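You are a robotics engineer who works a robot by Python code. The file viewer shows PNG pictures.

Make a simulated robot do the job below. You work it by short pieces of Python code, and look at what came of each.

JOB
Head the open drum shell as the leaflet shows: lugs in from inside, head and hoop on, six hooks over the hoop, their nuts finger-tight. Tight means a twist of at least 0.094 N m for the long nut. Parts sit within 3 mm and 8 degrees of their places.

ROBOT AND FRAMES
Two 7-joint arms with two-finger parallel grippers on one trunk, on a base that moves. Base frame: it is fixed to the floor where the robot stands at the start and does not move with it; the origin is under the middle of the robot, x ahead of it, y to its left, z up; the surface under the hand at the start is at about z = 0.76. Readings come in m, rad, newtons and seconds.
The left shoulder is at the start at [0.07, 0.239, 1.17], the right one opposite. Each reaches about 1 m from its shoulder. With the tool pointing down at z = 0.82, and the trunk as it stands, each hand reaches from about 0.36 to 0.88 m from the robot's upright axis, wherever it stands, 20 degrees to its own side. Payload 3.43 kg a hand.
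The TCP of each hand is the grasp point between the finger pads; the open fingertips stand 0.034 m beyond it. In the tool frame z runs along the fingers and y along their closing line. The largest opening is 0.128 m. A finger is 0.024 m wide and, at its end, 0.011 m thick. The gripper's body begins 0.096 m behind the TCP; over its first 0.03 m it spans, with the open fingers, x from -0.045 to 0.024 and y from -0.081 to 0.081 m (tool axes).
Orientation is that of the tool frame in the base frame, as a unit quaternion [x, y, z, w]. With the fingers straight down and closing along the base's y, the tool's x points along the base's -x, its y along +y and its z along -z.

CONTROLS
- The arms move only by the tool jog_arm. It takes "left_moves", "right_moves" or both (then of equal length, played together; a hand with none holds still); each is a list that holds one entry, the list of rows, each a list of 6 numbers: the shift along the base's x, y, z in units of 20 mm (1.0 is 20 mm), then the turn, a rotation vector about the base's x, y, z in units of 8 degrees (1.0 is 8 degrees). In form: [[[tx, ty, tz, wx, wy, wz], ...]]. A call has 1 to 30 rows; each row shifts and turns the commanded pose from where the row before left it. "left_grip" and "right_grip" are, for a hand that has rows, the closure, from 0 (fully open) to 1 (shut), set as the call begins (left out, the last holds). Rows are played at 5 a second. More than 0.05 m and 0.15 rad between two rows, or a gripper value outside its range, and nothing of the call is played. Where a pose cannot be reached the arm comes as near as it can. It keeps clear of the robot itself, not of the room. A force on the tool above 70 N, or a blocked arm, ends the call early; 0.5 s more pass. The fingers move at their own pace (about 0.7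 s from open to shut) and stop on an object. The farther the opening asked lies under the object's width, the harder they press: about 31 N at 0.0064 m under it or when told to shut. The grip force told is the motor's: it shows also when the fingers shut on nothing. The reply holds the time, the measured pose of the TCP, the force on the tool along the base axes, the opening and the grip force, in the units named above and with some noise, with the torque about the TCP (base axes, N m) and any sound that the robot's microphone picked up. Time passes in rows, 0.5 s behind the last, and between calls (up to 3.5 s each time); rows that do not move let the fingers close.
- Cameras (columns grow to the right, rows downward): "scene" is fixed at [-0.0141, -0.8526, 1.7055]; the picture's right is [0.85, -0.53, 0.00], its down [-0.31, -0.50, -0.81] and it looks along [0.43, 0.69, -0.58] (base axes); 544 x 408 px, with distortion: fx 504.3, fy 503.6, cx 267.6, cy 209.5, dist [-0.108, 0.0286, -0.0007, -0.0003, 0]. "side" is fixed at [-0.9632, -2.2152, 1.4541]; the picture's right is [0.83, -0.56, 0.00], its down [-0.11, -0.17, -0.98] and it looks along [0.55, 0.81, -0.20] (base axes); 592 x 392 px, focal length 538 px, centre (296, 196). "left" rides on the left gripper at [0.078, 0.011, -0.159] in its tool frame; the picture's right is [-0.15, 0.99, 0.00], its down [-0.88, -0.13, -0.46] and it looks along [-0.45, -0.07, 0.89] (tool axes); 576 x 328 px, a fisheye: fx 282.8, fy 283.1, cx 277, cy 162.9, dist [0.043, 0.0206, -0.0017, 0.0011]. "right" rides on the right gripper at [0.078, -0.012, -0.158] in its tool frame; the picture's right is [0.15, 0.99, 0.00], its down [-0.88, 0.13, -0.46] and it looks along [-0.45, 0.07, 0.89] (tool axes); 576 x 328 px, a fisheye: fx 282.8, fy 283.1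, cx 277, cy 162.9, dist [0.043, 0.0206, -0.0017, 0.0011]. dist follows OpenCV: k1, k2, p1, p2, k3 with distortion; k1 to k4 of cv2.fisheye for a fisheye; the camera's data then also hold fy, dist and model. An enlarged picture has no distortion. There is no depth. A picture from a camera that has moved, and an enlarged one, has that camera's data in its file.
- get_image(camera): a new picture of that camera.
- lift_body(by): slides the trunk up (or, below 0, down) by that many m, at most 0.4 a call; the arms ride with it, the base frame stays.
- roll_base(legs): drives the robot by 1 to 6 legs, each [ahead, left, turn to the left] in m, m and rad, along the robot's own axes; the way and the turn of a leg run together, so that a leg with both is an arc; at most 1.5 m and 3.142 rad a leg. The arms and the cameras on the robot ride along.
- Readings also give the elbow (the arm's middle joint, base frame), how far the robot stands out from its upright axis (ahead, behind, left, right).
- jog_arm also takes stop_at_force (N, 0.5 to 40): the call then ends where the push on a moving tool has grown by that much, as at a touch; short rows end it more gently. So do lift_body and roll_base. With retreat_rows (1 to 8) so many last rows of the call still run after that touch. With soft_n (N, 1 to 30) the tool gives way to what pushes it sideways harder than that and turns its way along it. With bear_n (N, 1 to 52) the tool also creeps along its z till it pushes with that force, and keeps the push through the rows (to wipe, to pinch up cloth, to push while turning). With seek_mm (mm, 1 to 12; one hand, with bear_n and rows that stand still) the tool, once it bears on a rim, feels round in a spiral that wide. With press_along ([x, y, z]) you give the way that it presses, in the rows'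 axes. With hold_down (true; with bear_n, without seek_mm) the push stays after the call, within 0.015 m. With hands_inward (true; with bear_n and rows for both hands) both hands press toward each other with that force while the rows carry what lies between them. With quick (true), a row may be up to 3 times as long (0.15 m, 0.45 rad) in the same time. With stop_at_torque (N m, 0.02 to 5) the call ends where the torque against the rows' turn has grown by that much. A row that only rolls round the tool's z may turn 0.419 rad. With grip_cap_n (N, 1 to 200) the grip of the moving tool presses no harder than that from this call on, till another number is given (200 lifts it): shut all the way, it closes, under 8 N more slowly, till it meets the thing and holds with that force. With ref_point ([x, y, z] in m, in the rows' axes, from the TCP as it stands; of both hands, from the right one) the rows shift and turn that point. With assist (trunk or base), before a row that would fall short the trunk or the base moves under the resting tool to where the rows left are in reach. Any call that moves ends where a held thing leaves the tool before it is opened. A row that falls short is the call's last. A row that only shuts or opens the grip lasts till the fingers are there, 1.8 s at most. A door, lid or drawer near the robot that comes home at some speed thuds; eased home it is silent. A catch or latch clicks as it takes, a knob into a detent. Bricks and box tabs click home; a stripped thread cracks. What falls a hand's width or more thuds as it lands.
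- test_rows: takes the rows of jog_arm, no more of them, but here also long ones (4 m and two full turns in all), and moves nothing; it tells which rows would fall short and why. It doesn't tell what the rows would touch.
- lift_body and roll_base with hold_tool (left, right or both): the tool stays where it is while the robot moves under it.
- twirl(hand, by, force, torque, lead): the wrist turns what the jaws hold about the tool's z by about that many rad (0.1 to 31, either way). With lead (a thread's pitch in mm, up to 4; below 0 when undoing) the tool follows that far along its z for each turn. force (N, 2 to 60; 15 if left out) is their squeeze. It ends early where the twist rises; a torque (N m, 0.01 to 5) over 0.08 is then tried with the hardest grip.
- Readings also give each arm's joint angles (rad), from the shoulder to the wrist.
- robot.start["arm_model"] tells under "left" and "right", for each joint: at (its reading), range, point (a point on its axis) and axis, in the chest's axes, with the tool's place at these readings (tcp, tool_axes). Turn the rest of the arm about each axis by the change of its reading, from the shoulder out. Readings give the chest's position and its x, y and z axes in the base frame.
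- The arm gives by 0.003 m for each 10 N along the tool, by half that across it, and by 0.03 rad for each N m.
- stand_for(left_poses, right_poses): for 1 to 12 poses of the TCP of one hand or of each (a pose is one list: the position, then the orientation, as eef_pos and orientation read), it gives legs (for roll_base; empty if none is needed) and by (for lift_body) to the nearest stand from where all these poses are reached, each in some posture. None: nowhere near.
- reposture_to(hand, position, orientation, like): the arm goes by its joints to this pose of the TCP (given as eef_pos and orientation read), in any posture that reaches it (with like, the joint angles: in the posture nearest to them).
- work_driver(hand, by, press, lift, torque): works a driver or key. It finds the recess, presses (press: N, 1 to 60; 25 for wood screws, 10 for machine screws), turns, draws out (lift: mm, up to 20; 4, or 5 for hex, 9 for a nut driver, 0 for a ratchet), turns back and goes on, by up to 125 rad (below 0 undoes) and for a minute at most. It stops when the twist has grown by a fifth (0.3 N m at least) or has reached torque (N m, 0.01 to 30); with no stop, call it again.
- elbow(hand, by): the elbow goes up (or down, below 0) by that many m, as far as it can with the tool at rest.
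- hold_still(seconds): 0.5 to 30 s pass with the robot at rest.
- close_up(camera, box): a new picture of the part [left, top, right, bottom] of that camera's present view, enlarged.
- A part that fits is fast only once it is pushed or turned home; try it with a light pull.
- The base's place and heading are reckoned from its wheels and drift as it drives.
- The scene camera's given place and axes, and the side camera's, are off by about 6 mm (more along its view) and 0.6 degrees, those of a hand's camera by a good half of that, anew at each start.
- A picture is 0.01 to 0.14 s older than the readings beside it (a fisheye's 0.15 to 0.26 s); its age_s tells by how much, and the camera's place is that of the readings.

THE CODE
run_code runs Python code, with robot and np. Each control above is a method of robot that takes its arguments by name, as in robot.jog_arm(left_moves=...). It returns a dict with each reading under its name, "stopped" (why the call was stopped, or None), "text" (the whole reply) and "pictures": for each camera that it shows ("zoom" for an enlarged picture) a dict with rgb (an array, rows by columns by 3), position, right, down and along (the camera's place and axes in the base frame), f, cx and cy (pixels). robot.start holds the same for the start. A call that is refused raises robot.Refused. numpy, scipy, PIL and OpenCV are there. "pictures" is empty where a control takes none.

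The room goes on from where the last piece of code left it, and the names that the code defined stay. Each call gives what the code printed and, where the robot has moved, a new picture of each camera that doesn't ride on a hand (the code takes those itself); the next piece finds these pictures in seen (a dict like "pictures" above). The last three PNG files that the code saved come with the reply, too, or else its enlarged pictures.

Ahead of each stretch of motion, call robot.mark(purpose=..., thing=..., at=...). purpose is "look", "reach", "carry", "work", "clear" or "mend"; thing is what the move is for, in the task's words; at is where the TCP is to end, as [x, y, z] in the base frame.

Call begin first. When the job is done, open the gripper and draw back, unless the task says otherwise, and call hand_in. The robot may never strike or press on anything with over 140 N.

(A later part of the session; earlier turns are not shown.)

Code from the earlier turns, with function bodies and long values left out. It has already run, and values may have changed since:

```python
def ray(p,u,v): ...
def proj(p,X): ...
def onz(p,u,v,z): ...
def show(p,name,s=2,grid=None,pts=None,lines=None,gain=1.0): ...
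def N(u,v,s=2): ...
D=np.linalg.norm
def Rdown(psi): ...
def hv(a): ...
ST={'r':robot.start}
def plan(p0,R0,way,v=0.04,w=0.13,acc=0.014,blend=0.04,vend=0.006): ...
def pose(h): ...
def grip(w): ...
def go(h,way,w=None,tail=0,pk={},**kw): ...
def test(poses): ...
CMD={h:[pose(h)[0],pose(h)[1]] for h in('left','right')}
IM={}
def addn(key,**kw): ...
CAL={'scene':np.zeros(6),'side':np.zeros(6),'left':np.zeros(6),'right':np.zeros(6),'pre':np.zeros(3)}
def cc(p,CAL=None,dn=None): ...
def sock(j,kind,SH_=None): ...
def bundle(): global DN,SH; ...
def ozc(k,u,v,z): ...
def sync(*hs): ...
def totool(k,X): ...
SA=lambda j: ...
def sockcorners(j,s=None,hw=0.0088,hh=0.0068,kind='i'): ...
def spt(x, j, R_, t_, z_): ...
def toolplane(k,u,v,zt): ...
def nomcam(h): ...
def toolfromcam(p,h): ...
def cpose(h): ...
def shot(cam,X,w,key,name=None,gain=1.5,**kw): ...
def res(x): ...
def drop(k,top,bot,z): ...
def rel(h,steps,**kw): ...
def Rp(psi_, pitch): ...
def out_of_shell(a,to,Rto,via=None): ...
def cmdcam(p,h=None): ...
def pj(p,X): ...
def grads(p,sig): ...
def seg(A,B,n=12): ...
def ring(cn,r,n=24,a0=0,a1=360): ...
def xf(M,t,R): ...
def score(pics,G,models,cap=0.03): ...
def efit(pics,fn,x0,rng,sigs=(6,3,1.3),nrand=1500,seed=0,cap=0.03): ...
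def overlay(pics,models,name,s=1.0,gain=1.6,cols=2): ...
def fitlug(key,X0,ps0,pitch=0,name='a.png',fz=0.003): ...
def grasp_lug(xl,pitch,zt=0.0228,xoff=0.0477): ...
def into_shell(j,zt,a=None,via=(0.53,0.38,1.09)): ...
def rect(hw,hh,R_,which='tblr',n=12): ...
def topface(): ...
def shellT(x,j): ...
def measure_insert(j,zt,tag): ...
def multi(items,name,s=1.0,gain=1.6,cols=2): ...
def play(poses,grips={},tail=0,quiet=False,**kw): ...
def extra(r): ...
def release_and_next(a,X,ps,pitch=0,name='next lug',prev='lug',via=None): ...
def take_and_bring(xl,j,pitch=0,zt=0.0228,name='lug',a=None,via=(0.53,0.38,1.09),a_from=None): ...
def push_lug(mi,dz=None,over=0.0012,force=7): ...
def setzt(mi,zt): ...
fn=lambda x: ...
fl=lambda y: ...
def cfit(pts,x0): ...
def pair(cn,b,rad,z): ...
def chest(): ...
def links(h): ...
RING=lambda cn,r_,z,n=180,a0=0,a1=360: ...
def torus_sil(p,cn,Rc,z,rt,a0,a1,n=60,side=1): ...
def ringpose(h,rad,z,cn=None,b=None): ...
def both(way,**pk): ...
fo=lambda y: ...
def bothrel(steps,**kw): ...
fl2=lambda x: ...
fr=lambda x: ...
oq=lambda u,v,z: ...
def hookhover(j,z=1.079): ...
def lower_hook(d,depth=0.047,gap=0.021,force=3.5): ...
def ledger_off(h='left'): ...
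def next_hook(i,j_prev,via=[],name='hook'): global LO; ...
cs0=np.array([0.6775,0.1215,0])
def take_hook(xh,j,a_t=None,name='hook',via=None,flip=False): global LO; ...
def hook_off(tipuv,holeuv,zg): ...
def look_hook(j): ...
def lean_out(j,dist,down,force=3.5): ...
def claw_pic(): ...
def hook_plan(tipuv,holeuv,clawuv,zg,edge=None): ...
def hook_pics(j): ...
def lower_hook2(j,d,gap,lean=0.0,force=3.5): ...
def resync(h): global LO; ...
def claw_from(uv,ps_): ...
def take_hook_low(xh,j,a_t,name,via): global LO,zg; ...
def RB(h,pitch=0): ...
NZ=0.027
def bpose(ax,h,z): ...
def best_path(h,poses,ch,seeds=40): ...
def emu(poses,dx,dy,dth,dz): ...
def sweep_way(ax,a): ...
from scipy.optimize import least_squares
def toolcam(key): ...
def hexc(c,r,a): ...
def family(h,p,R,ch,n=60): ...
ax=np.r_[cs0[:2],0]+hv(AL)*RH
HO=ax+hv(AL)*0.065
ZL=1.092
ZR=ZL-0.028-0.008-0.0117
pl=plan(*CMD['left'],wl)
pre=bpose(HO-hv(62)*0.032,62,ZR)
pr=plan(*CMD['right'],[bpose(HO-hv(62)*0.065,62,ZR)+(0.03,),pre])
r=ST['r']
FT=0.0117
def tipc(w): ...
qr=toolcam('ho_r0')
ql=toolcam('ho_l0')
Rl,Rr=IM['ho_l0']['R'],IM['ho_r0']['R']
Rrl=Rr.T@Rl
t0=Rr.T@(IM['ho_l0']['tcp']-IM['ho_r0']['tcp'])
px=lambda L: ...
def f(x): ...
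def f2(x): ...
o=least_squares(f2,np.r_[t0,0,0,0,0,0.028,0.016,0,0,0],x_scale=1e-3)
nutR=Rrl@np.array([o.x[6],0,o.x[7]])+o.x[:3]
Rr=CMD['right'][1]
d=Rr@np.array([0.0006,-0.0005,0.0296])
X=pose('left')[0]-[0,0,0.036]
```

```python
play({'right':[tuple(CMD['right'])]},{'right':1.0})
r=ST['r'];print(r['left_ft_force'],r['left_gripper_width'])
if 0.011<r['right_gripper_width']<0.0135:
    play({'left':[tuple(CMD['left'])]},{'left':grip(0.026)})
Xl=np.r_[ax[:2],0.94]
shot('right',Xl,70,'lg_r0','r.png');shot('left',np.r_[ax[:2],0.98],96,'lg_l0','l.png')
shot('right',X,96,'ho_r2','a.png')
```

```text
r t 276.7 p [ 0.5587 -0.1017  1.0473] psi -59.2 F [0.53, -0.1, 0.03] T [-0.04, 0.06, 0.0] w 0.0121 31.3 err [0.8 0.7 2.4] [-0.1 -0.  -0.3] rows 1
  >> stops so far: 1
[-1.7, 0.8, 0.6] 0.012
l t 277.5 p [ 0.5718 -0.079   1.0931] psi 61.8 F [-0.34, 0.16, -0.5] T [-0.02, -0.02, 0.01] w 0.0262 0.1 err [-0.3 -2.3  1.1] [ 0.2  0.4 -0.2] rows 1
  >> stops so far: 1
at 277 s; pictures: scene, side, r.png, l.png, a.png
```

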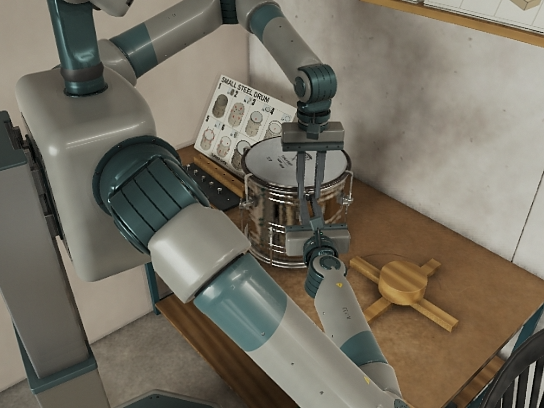

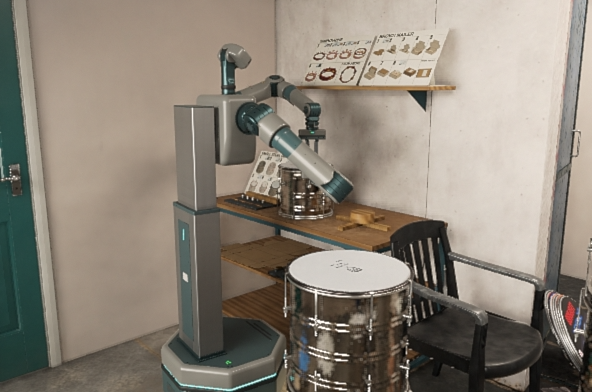

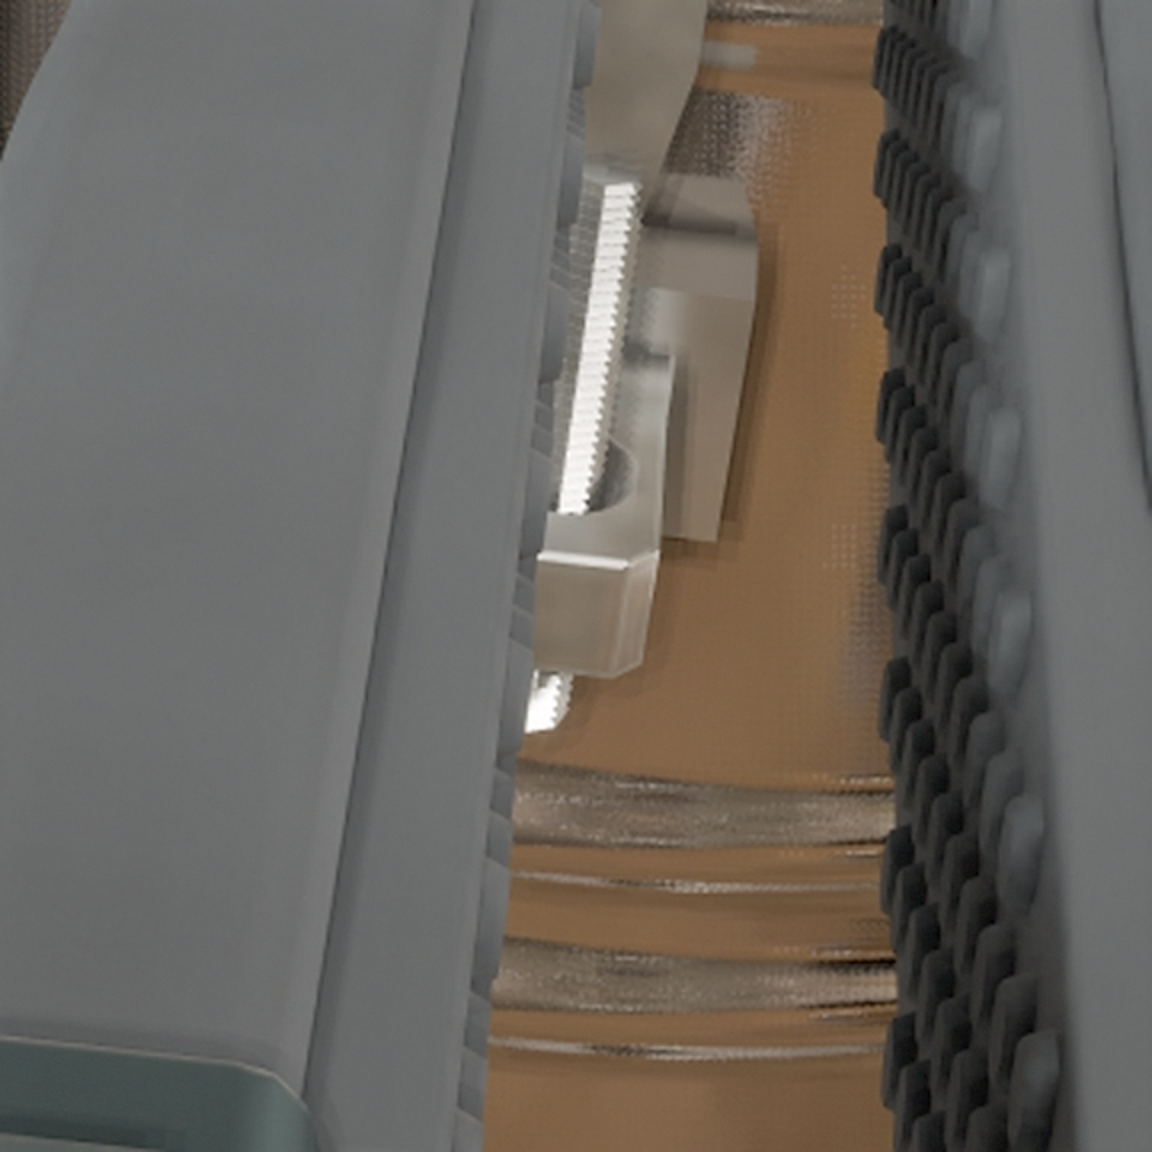

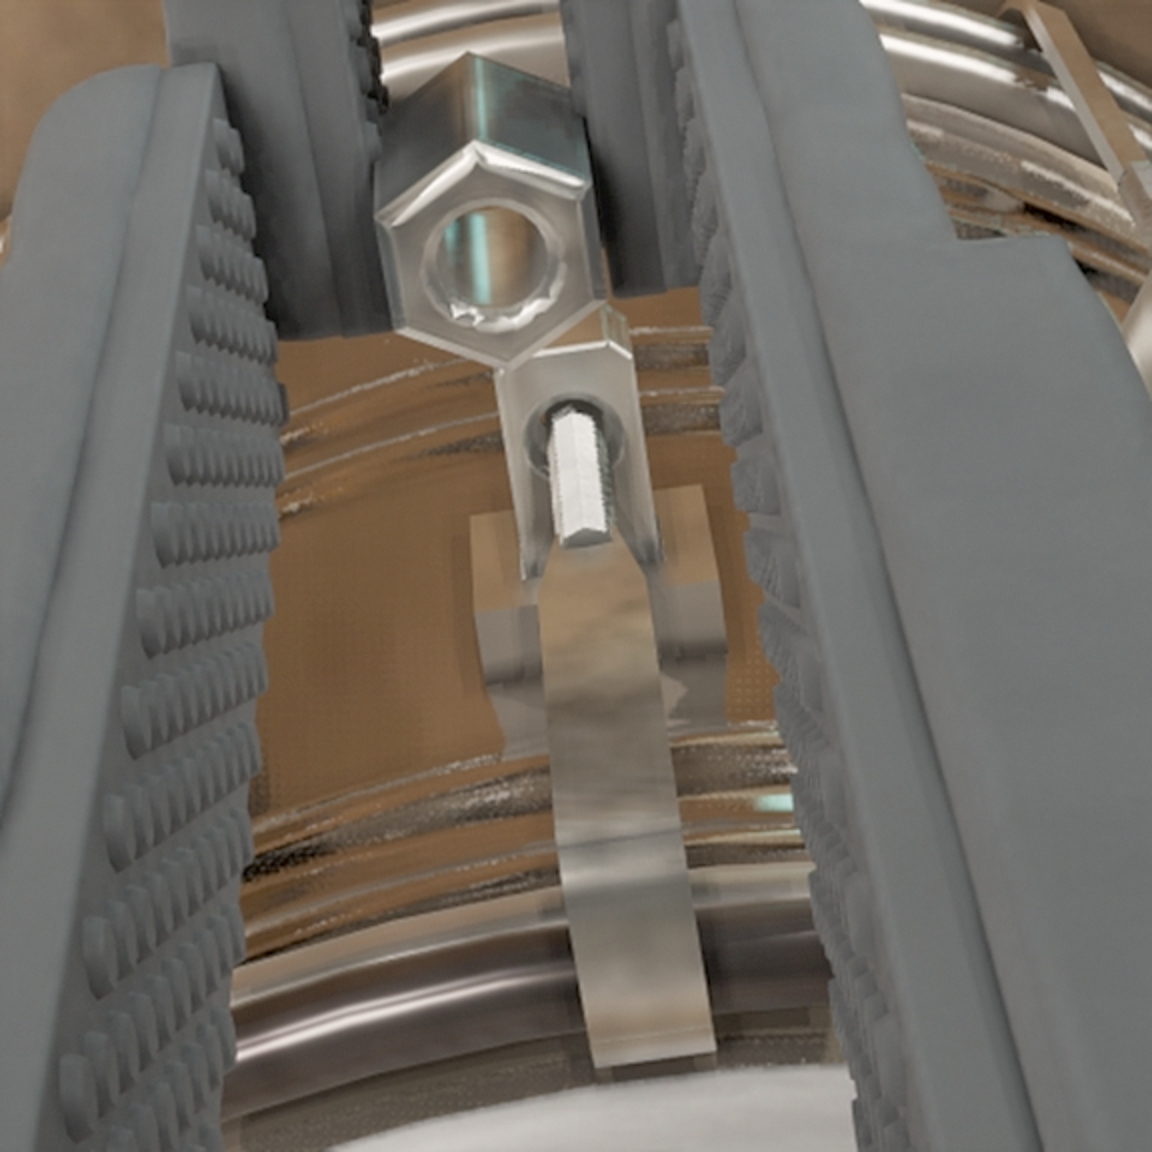

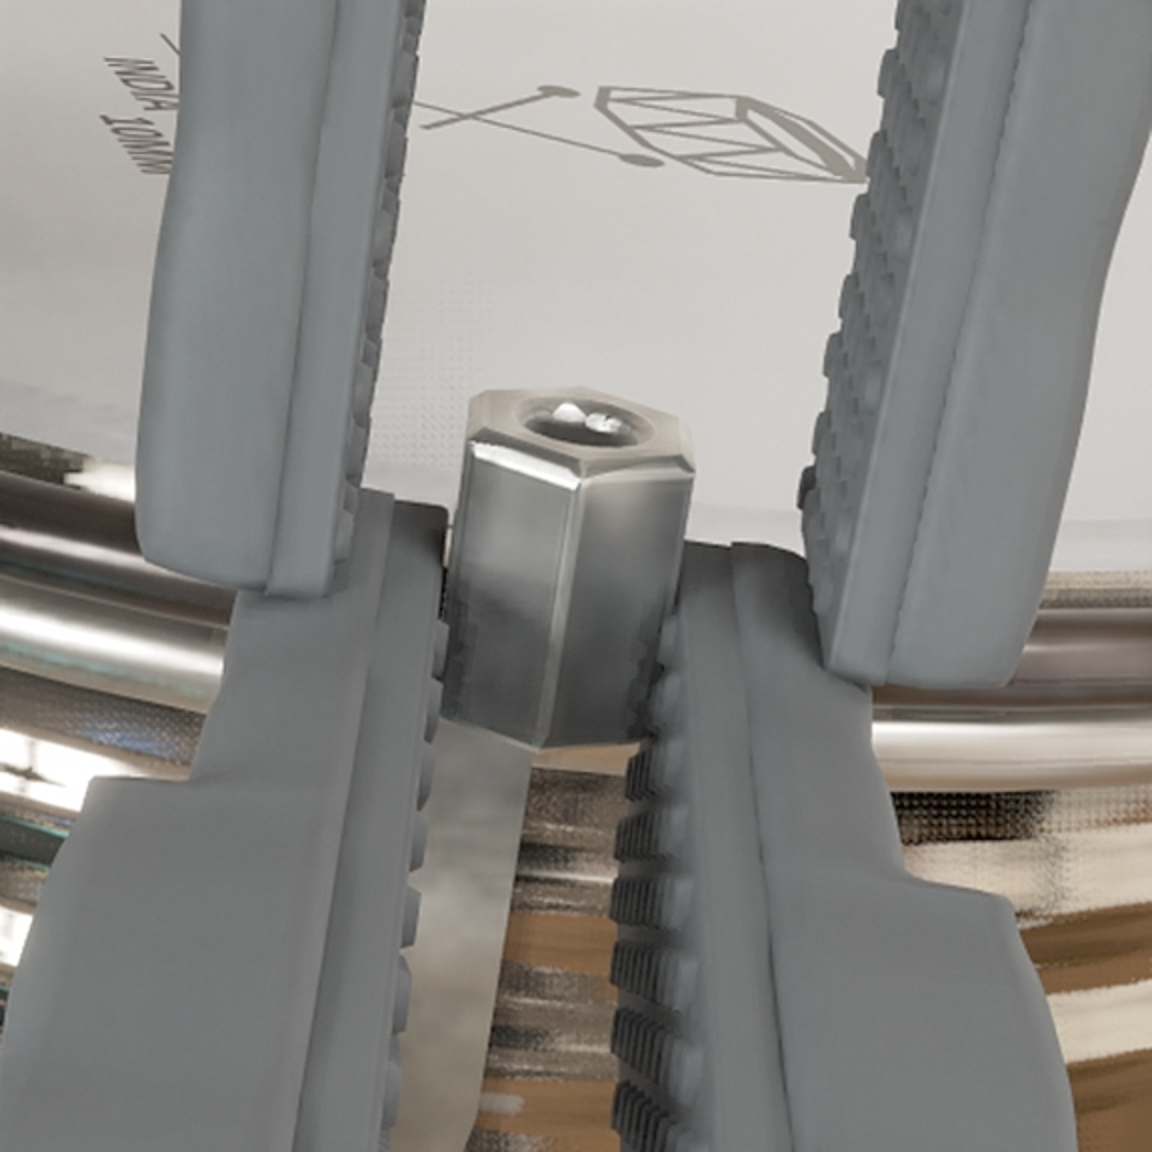

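```python
def camin(key,h,ref):
    """camera of picture key, in the tool frame of picture ref"""
    q=dict(cc(IM[key]));R=IM[ref]['R'];q['position']=R.T@(q['position']-IM[ref]['tcp'])
    for k in('right','down','along'): q[k]=R.T@q[k]
    return q
def trir(L):
    A=np.zeros((3,3));b=np.zeros(3);rs=[]
    for q,uv in L:
        o,d=ray(q,*N(*uv));d=d/D(d);M=np.eye(3)-np.outer(d,d);A+=M;b+=M@o;rs.append((o,M))
    X=np.linalg.solve(A,b);return X,max(D(M@(X-o)) for o,M in rs)
qr=camin('ho_r2','right','ho_r2');ql=camin('lg_l0','left','ho_r2')
t1=trir([(qr,(447,508)),(ql,(615,297))]);t2=trir([(qr,(684,540)),(ql,(392,331))]);print('tips',t1[0]*1e3,t2[0]*1e3,t1[1],t2[1])
print(toolplane('ho_r2',447,508,0.034)*1e3,toolplane('ho_r2',684,540,0.034)*1e3)
for a,b in[((581,420),(492,264)),((581,477),(475,148)),((539,748),(469,53))]:
    X_,e=trir([(qr,a),(ql,b)]);print((X_*1e3).round(2),round(e*1e3,2))
for nm,fn in(('read',cc),('cmd',cmdcam)):
    a,b=fn(IM['lg_r0']),fn(IM['lg_l0'])
    X_,e=trir([(a,(657,551)),(b,(498,370))]);print(nm,'corner',X_,e)
    for z in(0.946,X_[2]): print('  hole',onz(b,*N(574,437),z),'hole by right',onz(a,*N(575,472),z))
    print('  claw',onz(b,*N(593,1065),1.028),onz(b,*N(715,1050),1.028))
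print(ax,CMD['left'][0],CMD['right'][0])
```

```text
tips [11.0636 -6.5808 35.5715] [11.0516  7.7872 35.7799] 0.0002719708552728076 1.588064292182262e-05
[11.6312 -6.8602 34.    ] [11.6896  7.6582 34.    ]
[20.04  0.42 28.58] 0.28
[18.98  0.52 21.64] 0.2
[ 2.22  0.48 21.49] 0.23
read corner [ 0.6042 -0.0274  0.9459] 0.00021041949822960684
  hole [ 0.6026 -0.017   0.946 ] hole by right [ 0.6023 -0.0173  0.946 ]
  hole [ 0.6026 -0.017   0.9459] hole by right [ 0.6024 -0.0172  0.9459]
  claw [ 0.6147 -0.0038  1.028 ] [0.6059 0.0009 1.028 ]
cmd corner [ 0.6058 -0.0233  0.9417] 0.00011523693179631283
  hole [ 0.603  -0.0145  0.946 ] hole by right [ 0.601  -0.0183  0.946 ]
  hole [ 0.604  -0.0127  0.9417] hole by right [ 0.604  -0.013   0.9417]
  claw [ 0.6147 -0.0011  1.028 ] [0.6059 0.0036 1.028 ]
[ 0.6026 -0.0193  0.    ] [ 0.5721 -0.0767  1.092 ] [ 0.5579 -0.1024  1.0449]
at 277 s; pictures: none, as the robot has not moved
```

```python
a,b=cc(IM['lg_r0']),cc(IM['lg_l0'])
for u,v in[((714,540),(471,516)),((754,300),(477,611))]:
    X_,e=trir([(a,u),(b,v)]);print('boss',X_,e,'R',(X_-np.r_[cs0[:2],0])@hv(242))
NT=0.0206
rod=np.array([0.6025,-0.0171,0.])
offL=np.array([-0.0003,-0.0023,0.001]);offR=np.array([0.0008,0.0005,0.002])
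claw=np.array([0.6103,-0.0014,0]);HL=claw+hv(242)*0.025-offL
pl=plan(*CMD['left'],[(np.r_[HL[:2],1.088],Rdown(62),0.018),(np.r_[HL[:2],1.071],Rdown(62))])
def bp_(axis,h,z,nz=None): return (np.r_[(np.array(axis)-hv(h)*(NZ if nz is None else nz))[:2],z],RB(h))
rc=rod-offR
pr=plan(*CMD['right'],[bp_(rod+hv(225)*0.06,25,0.925)+(0.06,),bp_(rc-hv(2)*0.02,2,0.9205-NT-offR[2])])
pl=[tuple(CMD['left'])]+pl
test({'left':pl,'right':pr});print(len(pl),len(pr))
for p,R in pr:
    n_=p+R[:,2]*0.027;print(((n_-rod)[:2]*1e3).round(),round(D((n_-np.r_[cs0[:2],0])[:2]),3),round(p[2],3))
```

```text
boss [ 0.6203 -0.0093  0.9301] 0.00036858058059693996 R 0.14238178145166894
boss [ 0.62   -0.0095  0.9524] 0.00022917371540121718 R 0.14268414902533016
test: every row is in reach
6 11
[-32. -60.] 0.226 1.036
[-33. -57.] 0.224 1.02
[-35. -53.] 0.221 0.998
[-37. -50.] 0.219 0.975
[-39. -46.] 0.217 0.953
[-39. -40.] 0.212 0.934
[-36. -31.] 0.203 0.92
[-30. -20.] 0.19 0.91
[-26. -11.] 0.18 0.904
[-22.  -5.] 0.173 0.9
[-21.  -1.] 0.169 0.898
at 277 s; pictures: scene, side
```

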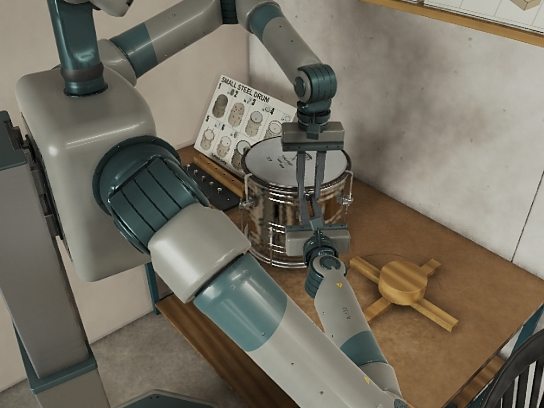

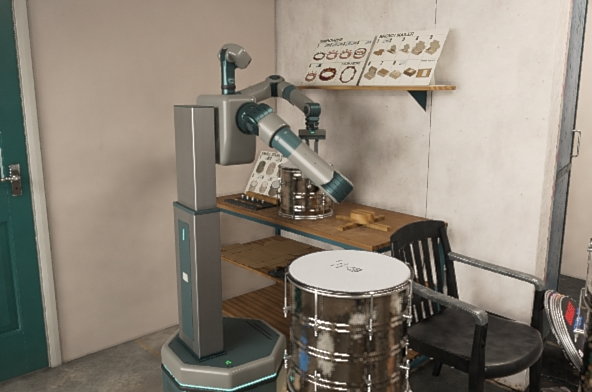

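```python
robot.mark(purpose='carry',thing='long nut 1',at=[float(v) for v in pr[-1][0]])
play({'left':pl,'right':pr})
r=ST['r'];print(r['right_joint angles'],r['right_elbow'],r['left_joint angles'])
shot('right',np.r_[rod[:2],0.925],80,'in_r0','r.png');shot('left',np.r_[rod[:2],0.975],110,'in_l0','l.png')
shot('scene',np.r_[rod[:2],0.96],90,'in_s0','z.png')
```

```text
l t 281.1 p [ 0.599  -0.0235  1.0721] psi 61.8 F [-0.1, -0.1, -0.5] T [0.01, -0.02, 0.0] w 0.0262 0.1 err [ 0.1 -2.3  1.1] [ 0.1  0.3 -0.2] rows 11
r t 281.1 p [ 0.5557 -0.0179  0.9007] psi 154.4 F [-0.1, 0.6, 0.5] T [0.02, -0.01, 0.03] w 0.0121 30.4 err [1.  1.3 2.8] [0.1 0.2 0. ] rows 11
  >> stops so far: 1
[-0.112, 0.07, -0.956, 1.845, -1.508, -0.923, -1.761] [0.1222, -0.3024, 0.8813] [1.873, 0.333, -1.953, 1.946, 1.749, -1.215, 2.604]
at 281 s; pictures: scene, side, r.png, l.png, z.png
```

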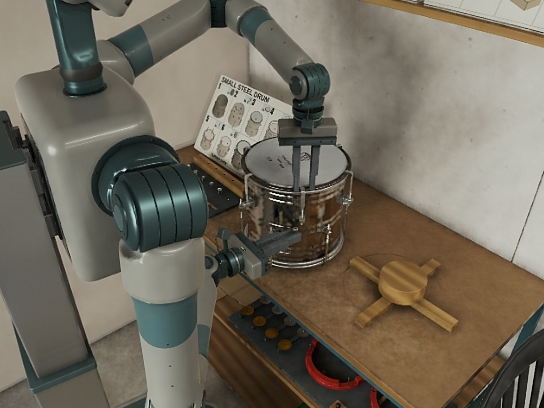

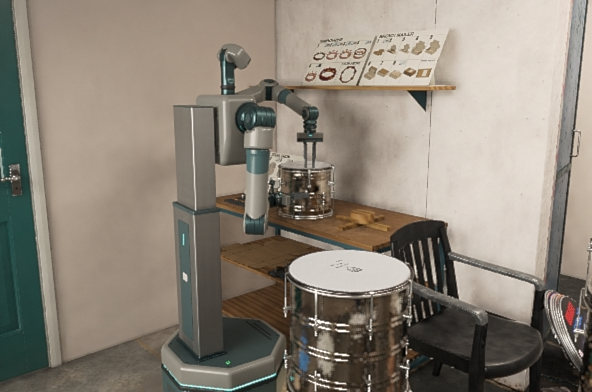

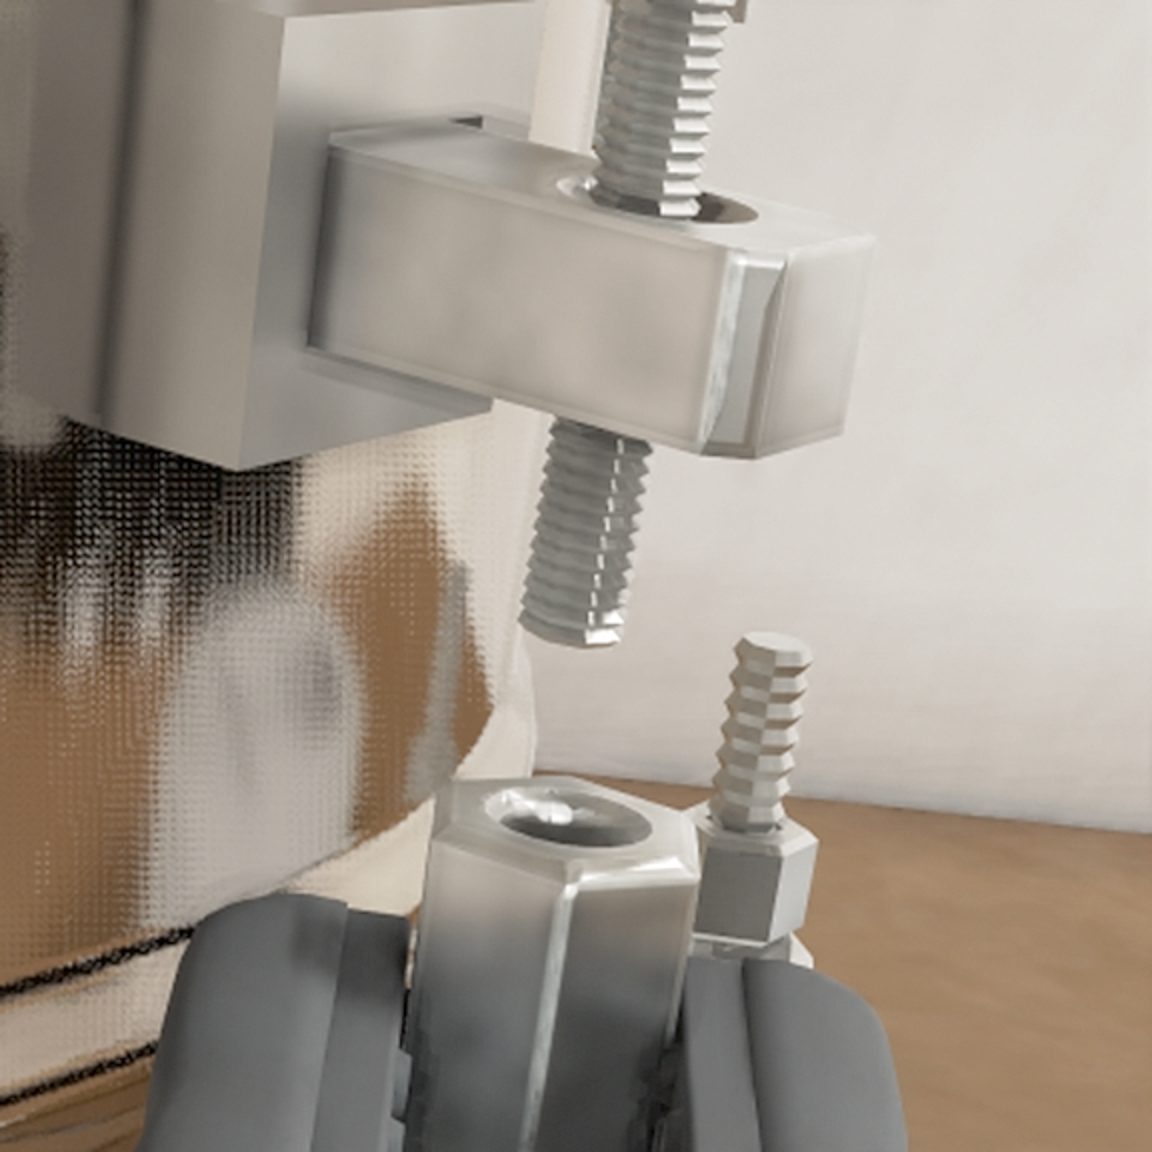

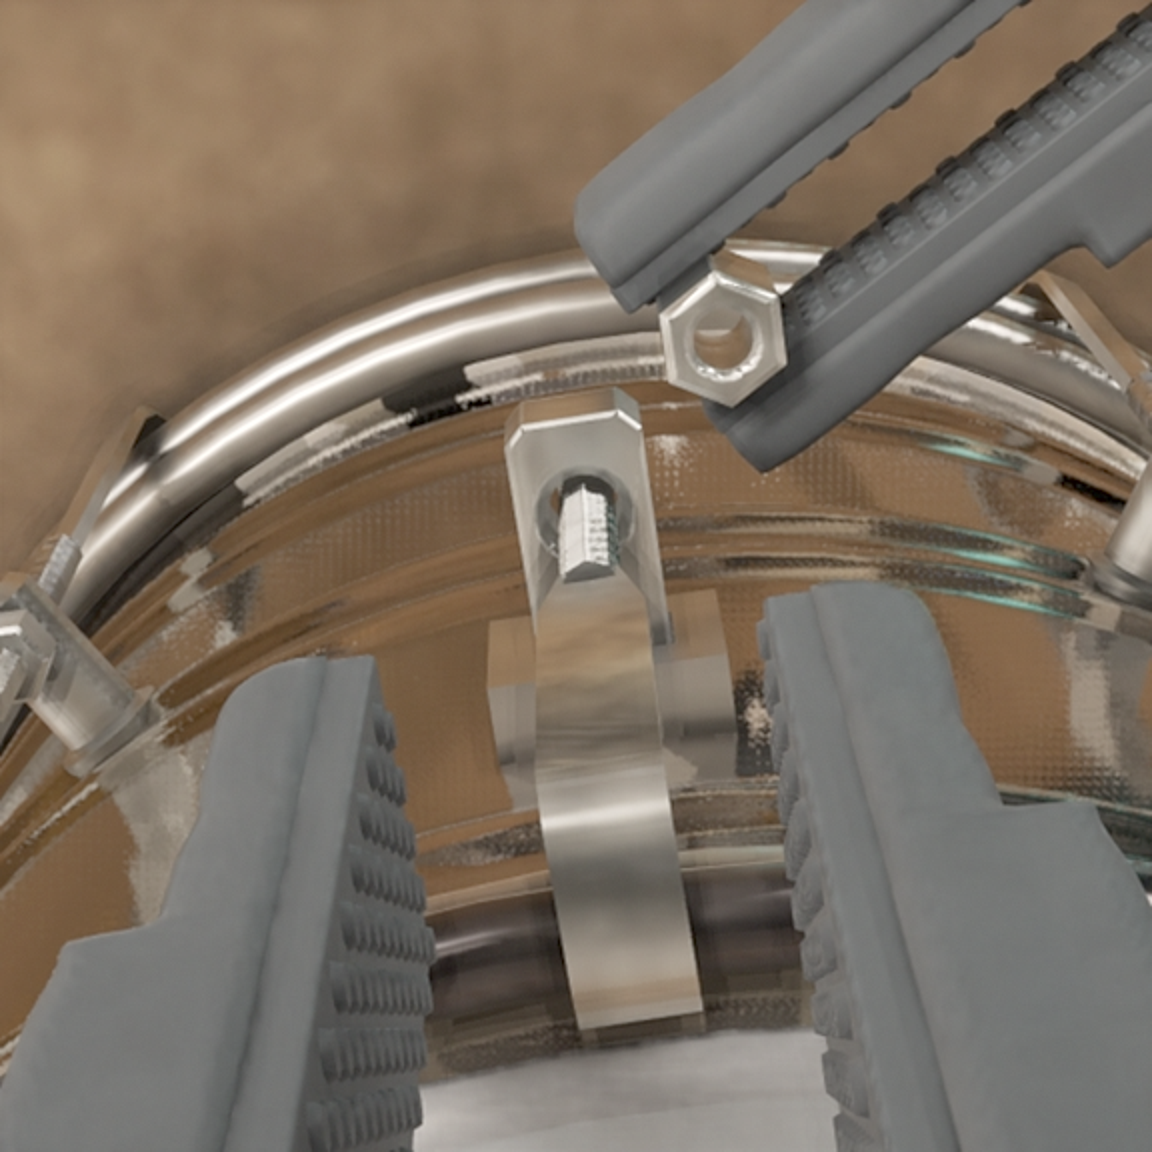

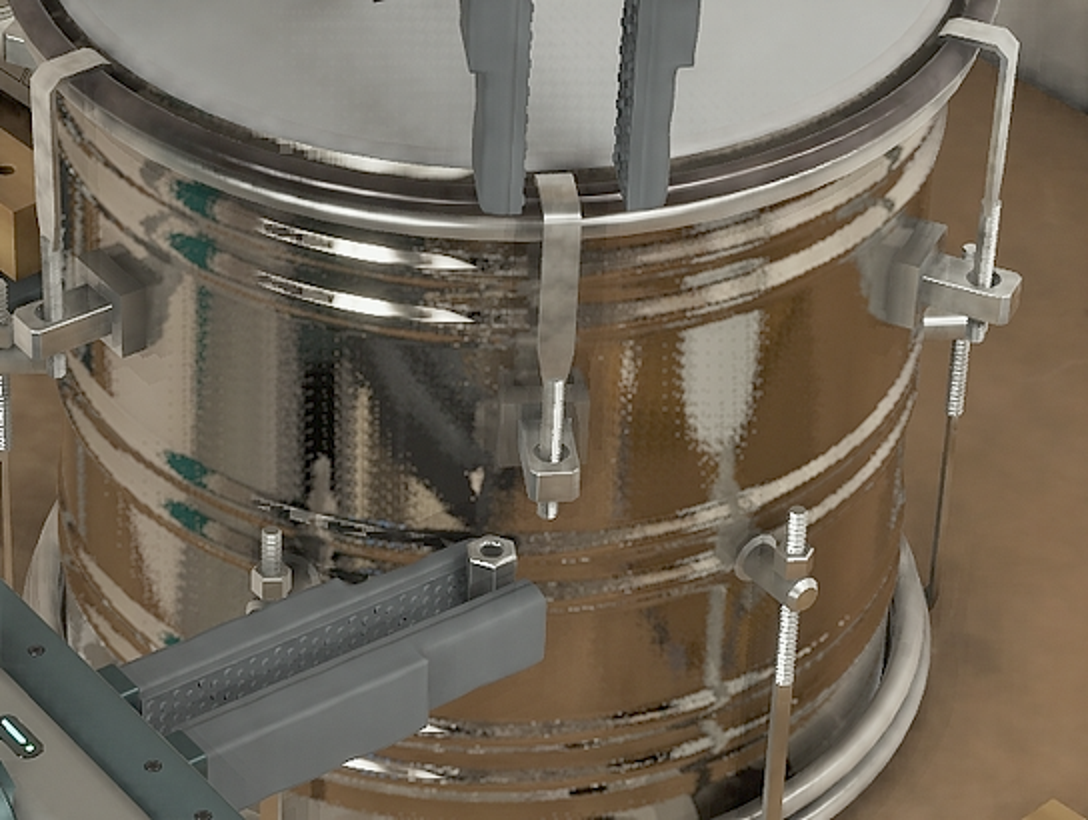

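```python
zt=IM['in_l0']['tcp'][2]
print('claw',toolplane('in_l0',580,1028,zt-1.028)*1e3,toolplane('in_l0',703,1010,zt-1.028)*1e3)
print('bend',toolplane('in_l0',543,828,zt-1.026)*1e3,toolplane('in_l0',672,812,zt-1.026)*1e3)
print('hoop',toolplane('in_l0',545,860,zt-1.012)*1e3,toolplane('in_l0',680,845,zt-1.012)*1e3,toolplane('in_l0',545,860,zt-1.02)*1e3)
print('hole',toolplane('in_l0',585,513,zt-0.946)*1e3)
qr=camin('in_r0','right','in_r0');ql=camin('in_l0','left','in_r0');qs=camin('in_s0','scene','in_r0')
for nm,a,b in[('nut',(567,815),(724,339)),('hole',(657,198),(585,513)),('corner',(732,250),(641,423)),('corner2',(786,258),(614,410)),('bossb',(238,470),(716,590))]:
    X_,e=trir([(qr,a),(ql,b)]);print(nm,(X_*1e3).round(2),round(e*1e3,2))
print('nut by plane',toolplane('in_r0',567,815,0.027)*1e3)
for z in(0.045,0.047,0.049): print('tip',toolplane('in_r0',572,628,z)*1e3)
for nm,a,b in[('nut',(567,815),(491,549)),('tip',(572,628),(547,512)),('hole',(657,198),(552,458))]:
    X_,e=trir([(qr,a),(qs,b)]);print('scene',nm,(X_*1e3).round(2),round(e*1e3,2))
print(IM['in_s0']['rgb'].shape)
```

```text
claw [-24.7496  -4.3076  43.9082] [-24.6217   5.5869  43.9082]
bend [-8.1387 -4.7851 45.9082] [-8.3008  5.301  45.9082]
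hoop [-16.6965  -5.9249  59.9082] [-17.0266   5.3989  59.9082] [-13.342   -5.4151  51.9082]
hole [ -6.813   -0.321  125.9082]
nut [20.59 -0.35 27.45] 0.43
hole [47.05  0.24 46.93] 0.56
corner [46.79  3.85 36.79] 0.47
corner2 [46.57  6.58 38.13] 0.49
bossb [ 31.17 -19.17  43.68] 0.63
nut by plane [20.6275  0.051  27.    ]
tip [24.9721 -0.3785 45.    ]
tip [24.4274 -0.3049 47.    ]
tip [23.8828 -0.2313 49.    ]
scene nut [19.9   0.07 29.75] 0.18
scene tip [24.02 -0.42 49.64] 0.36
scene hole [45.93  1.38 48.79] 0.85
(410, 544, 3)
at 281 s; pictures: none, as the robot has not moved
```

```python
dl=CMD['left'][1]@np.array([0,0.0004,0.028]);dr=CMD['right'][1]@np.array([0.0008,-0.0003,0.0197])
fr=[0.3,0.65,0.9,1.0]
robot.mark(purpose='carry',thing='long nut 1 (left hand steadies the hook)',at=[float(v) for v in CMD['right'][0]+dr])
play({'left':[(CMD['left'][0]+dl*t,CMD['left'][1]) for t in fr],'right':[(CMD['right'][0]+dr*t,CMD['right'][1]) for t in fr]},stop_at_force=6)
play({'left':[tuple(CMD['left'])]*3,'right':[tuple(CMD['right'])]*3},{'left':1.0})
print(ST['r']['text'])
shot('right',np.r_[rod[:2],0.925],60,'in_r1','r.png');shot('left',np.r_[rod[:2],0.935],60,'in_l1','l.png')
shot('scene',np.r_[rod[:2],0.93],45,'in_s1','z.png')
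```

```text
l t 282.8 p [ 0.5991 -0.0246  1.0432] psi 61.8 F [0.7, 0.1, 0.1] T [-0.02, 0.0, -0.01] w 0.0262 0.0 err [ 0.6 -3.6  0.2] [ 0.1  0.3 -0.2] rows 4
r t 282.8 p [ 0.5764 -0.0193  0.901 ] psi -180.0 F [-0.3, 0.1, -0.3] T [-0.01, 0.0, 0.0] w 0.0121 31.2 err [ 2.  -1.   2.3] [-0.   0.  -0.2] rows 4
  >> stops so far: 1
l t 283.8 p [ 0.5988 -0.0244  1.0432] psi 61.8 F [-0.11, -0.01, -0.03] T [-0.01, -0.01, 0.0] w 0.0092 30.7 err [ 0.3 -3.4  0.2] [ 0.1  0.5 -0.2] rows 3
r t 283.8 p [ 0.5767 -0.0193  0.901 ] psi 154.4 F [0.03, -0.12, 0.05] T [0.0, 0.02, 0.03] w 0.0121 31.4 err [ 2.3 -1.   2.3] [0.1 0.2 0. ] rows 3
  >> stops so far: 1
clock: 283.8
left_eef_pos: [0.5988, -0.0244, 1.0432]
left_orientation: [-0.514, 0.858, 0.003, -0.003]
left_ft_force: [0.0, 0.8, 0.3]
left_mean force: [-0.11, -0.01, -0.03]
left_ft_torque: [-0.01, -0.01, 0.0]
left_gripper_width: 0.0092
left_gripper_force: 30.7
left_joint angles: [1.829, 0.326, -1.976, 1.944, 1.696, -1.19, 2.621]
left_elbow: [0.5535, 0.2878, 1.4058]
right_eef_pos: [0.5767, -0.0193, 0.901]
right_orientation: [0.708, 0.012, 0.706, -0.013]
right_ft_force: [0.1, -0.1, 0.2]
right_mean force: [0.03, -0.12, 0.05]
right_ft_torque: [0.0, 0.02, 0.03]
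right_gripper_width: 0.0121
right_gripper_force: 31.4
right_joint angles: [-0.079, 0.059, -0.935, 1.822, -1.478, -0.908, -1.768]
right_elbow: [0.1361, -0.2966, 0.8825]
left joints allow a turn about the tool's z of: [5.585, -0.349]
right joints allow a turn about the tool's z of: [4.712, -1.222]
trunk travel left (down, up): [-0.791, 0.149]
robot x, y, heading: [0.0815, -0.0568, -0.002]
stands out: [0.587, 0.299, 0.422, 0.316]
chest position: [0.0851, -0.06, 1.3116]
chest axes: [[1.0, 0.0008, -0.003], [-0.0008, 1.0, -0.0004], [0.003, 0.0004, 1.0]]
stops so far: 1
at 284 s; pictures: scene, side, r.png, l.png, z.png
```

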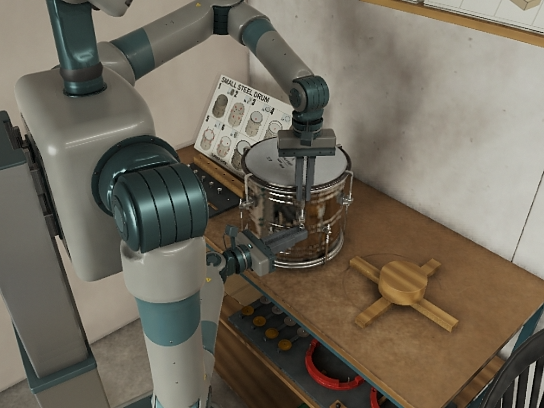

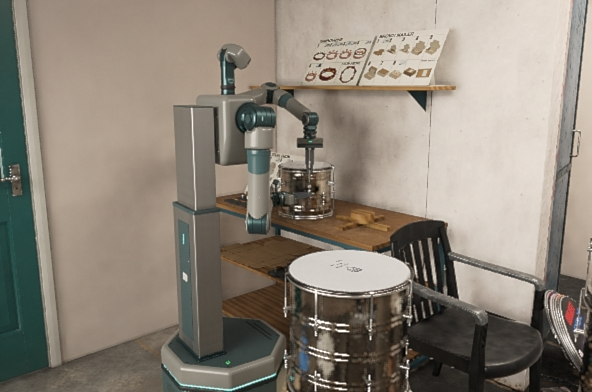

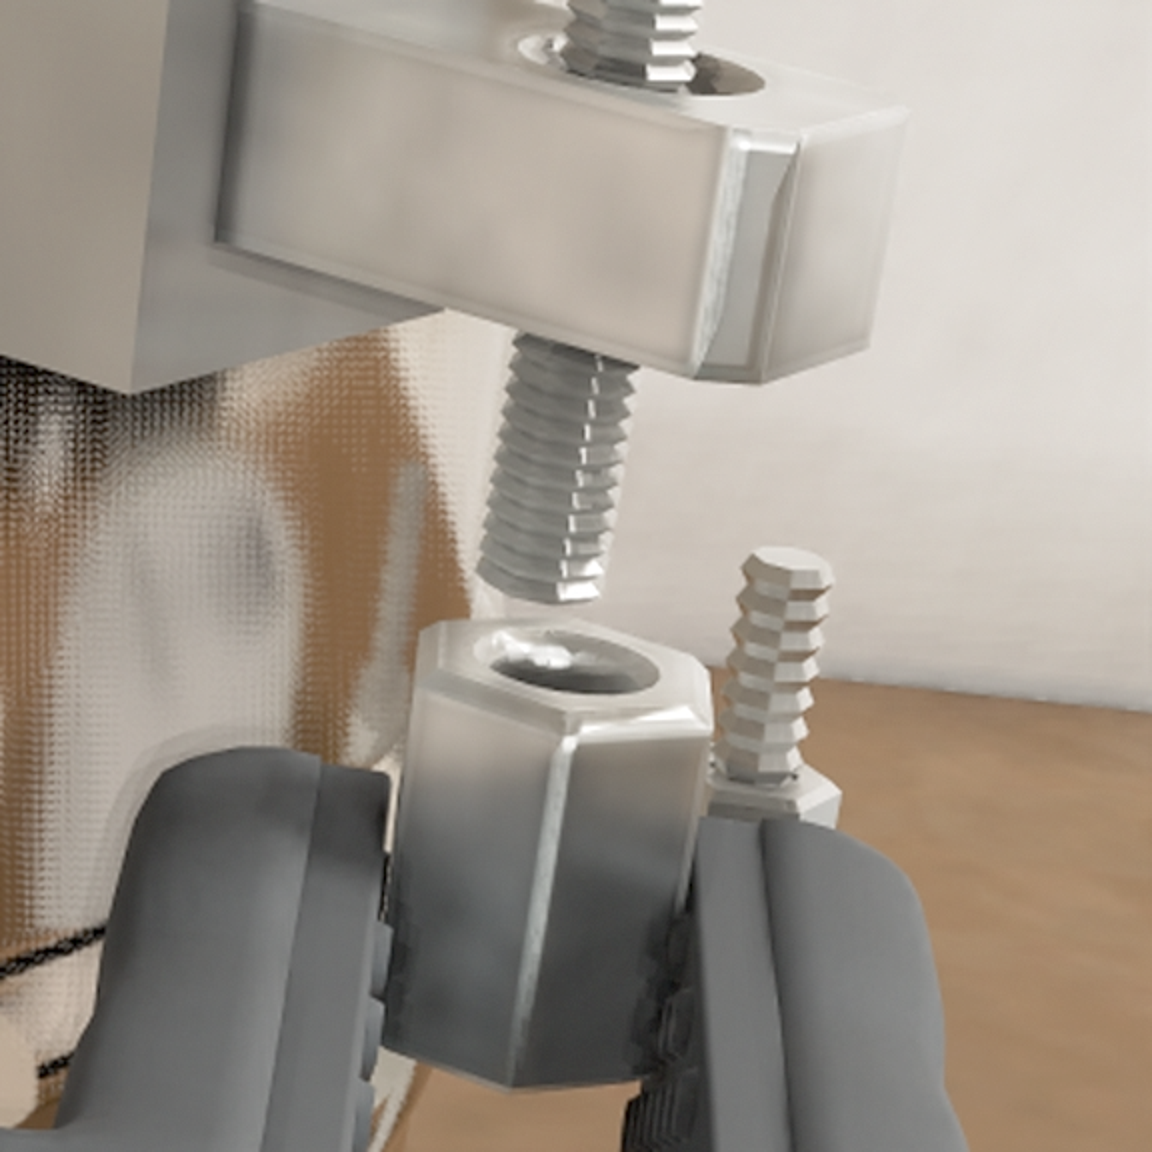

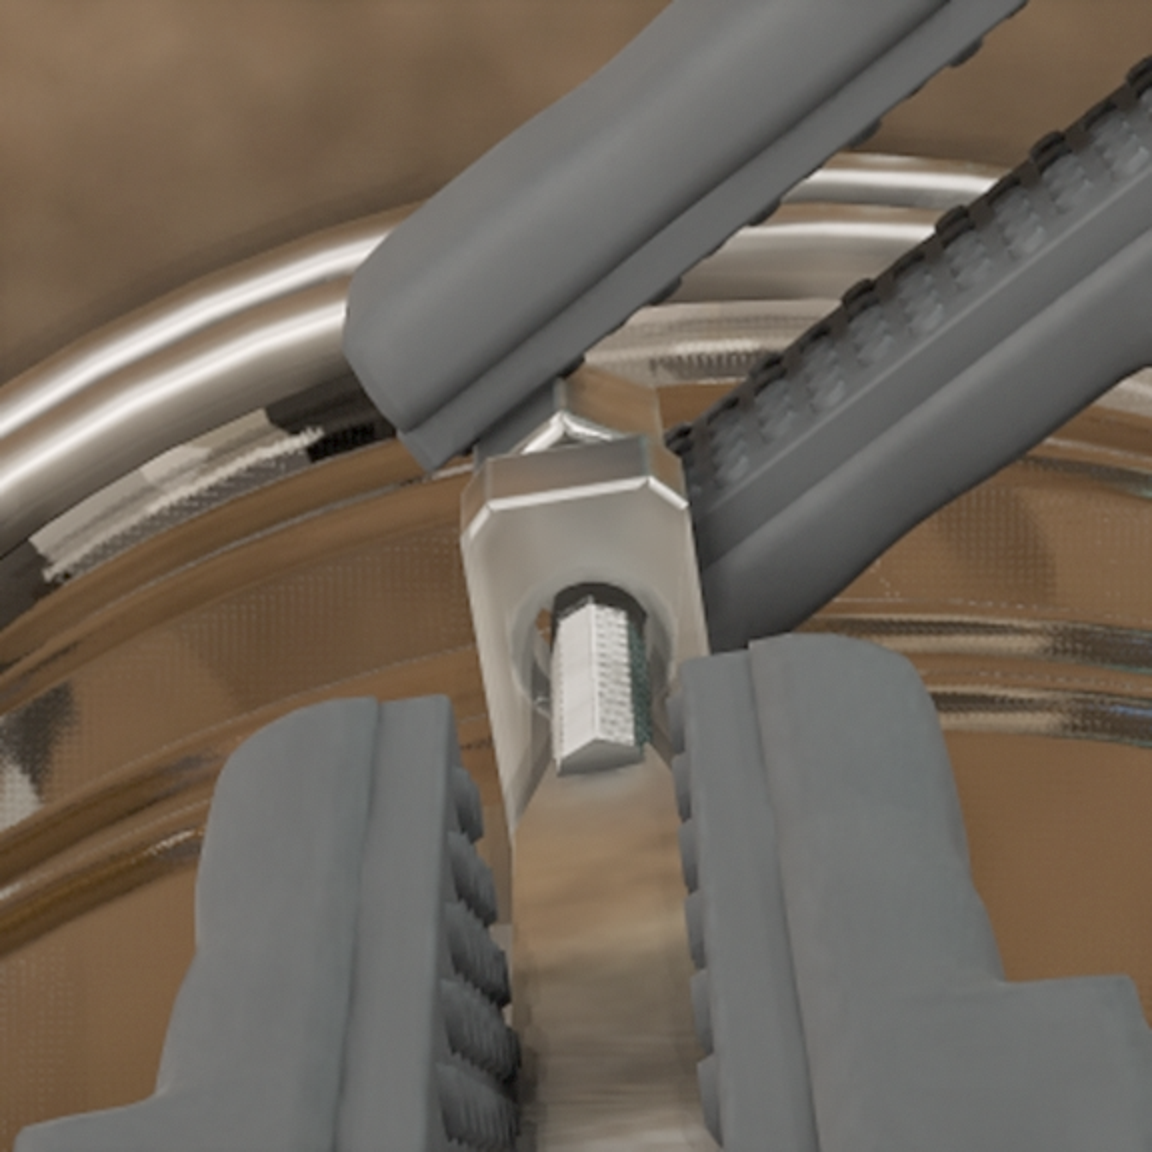

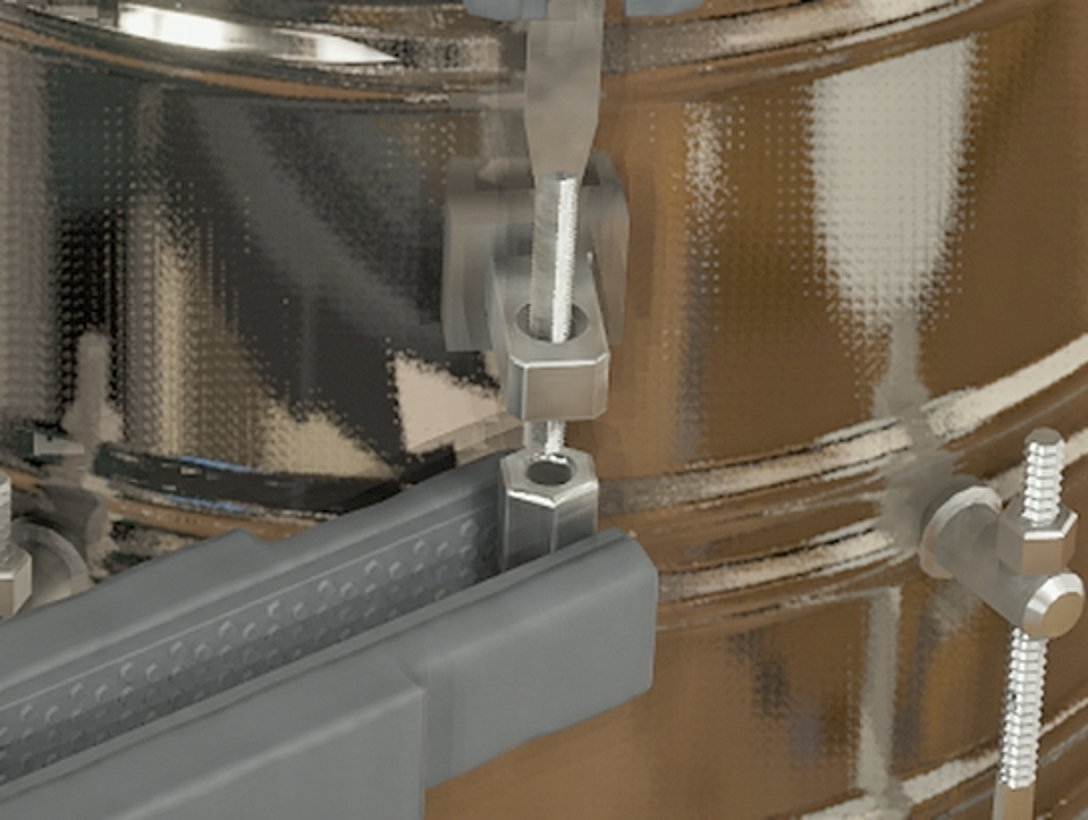

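```python
def mF(h='right'): return np.array(ST['r'].get(h+'_mean force',ST['r'][h+'_ft_force']))
Rr=CMD['right'][1];lat=Rr@np.array([0,-0.0013,0.0005])
robot.mark(purpose='work',thing='long nut 1 onto its hook',at=[float(v) for v in CMD['right'][0]+lat+[0,0,0.004]])
rel('right',[lat+[0,0,z] for z in(0.0005,0.0015,0.0025,0.0035,0.0042)],tail=3,stop_at_force=6)
print(ST['r']['left_ft_force'],ST['r'].get('left_mean force'))
def look(tag,w=60):
    shot('right',np.r_[rod[:2],0.927],w,tag+'r','r.png');shot('scene',np.r_[rod[:2],0.93],45,tag+'s','z.png')
look('in2')
```

```text
r t 285.6 p [ 0.576  -0.0169  0.9053] psi -180.0 F [-0.27, 0.21, -0.23] T [0.01, -0.01, 0.03] w 0.0121 31.1 err [1.1 0.  2.4] [ 0.   0.  -0.1] rows 8
  >> stops so far: 1
[0.7, 0.6, -0.4] [0.14, -0.39, -0.23]
at 286 s; pictures: scene, side, r.png, z.png
```

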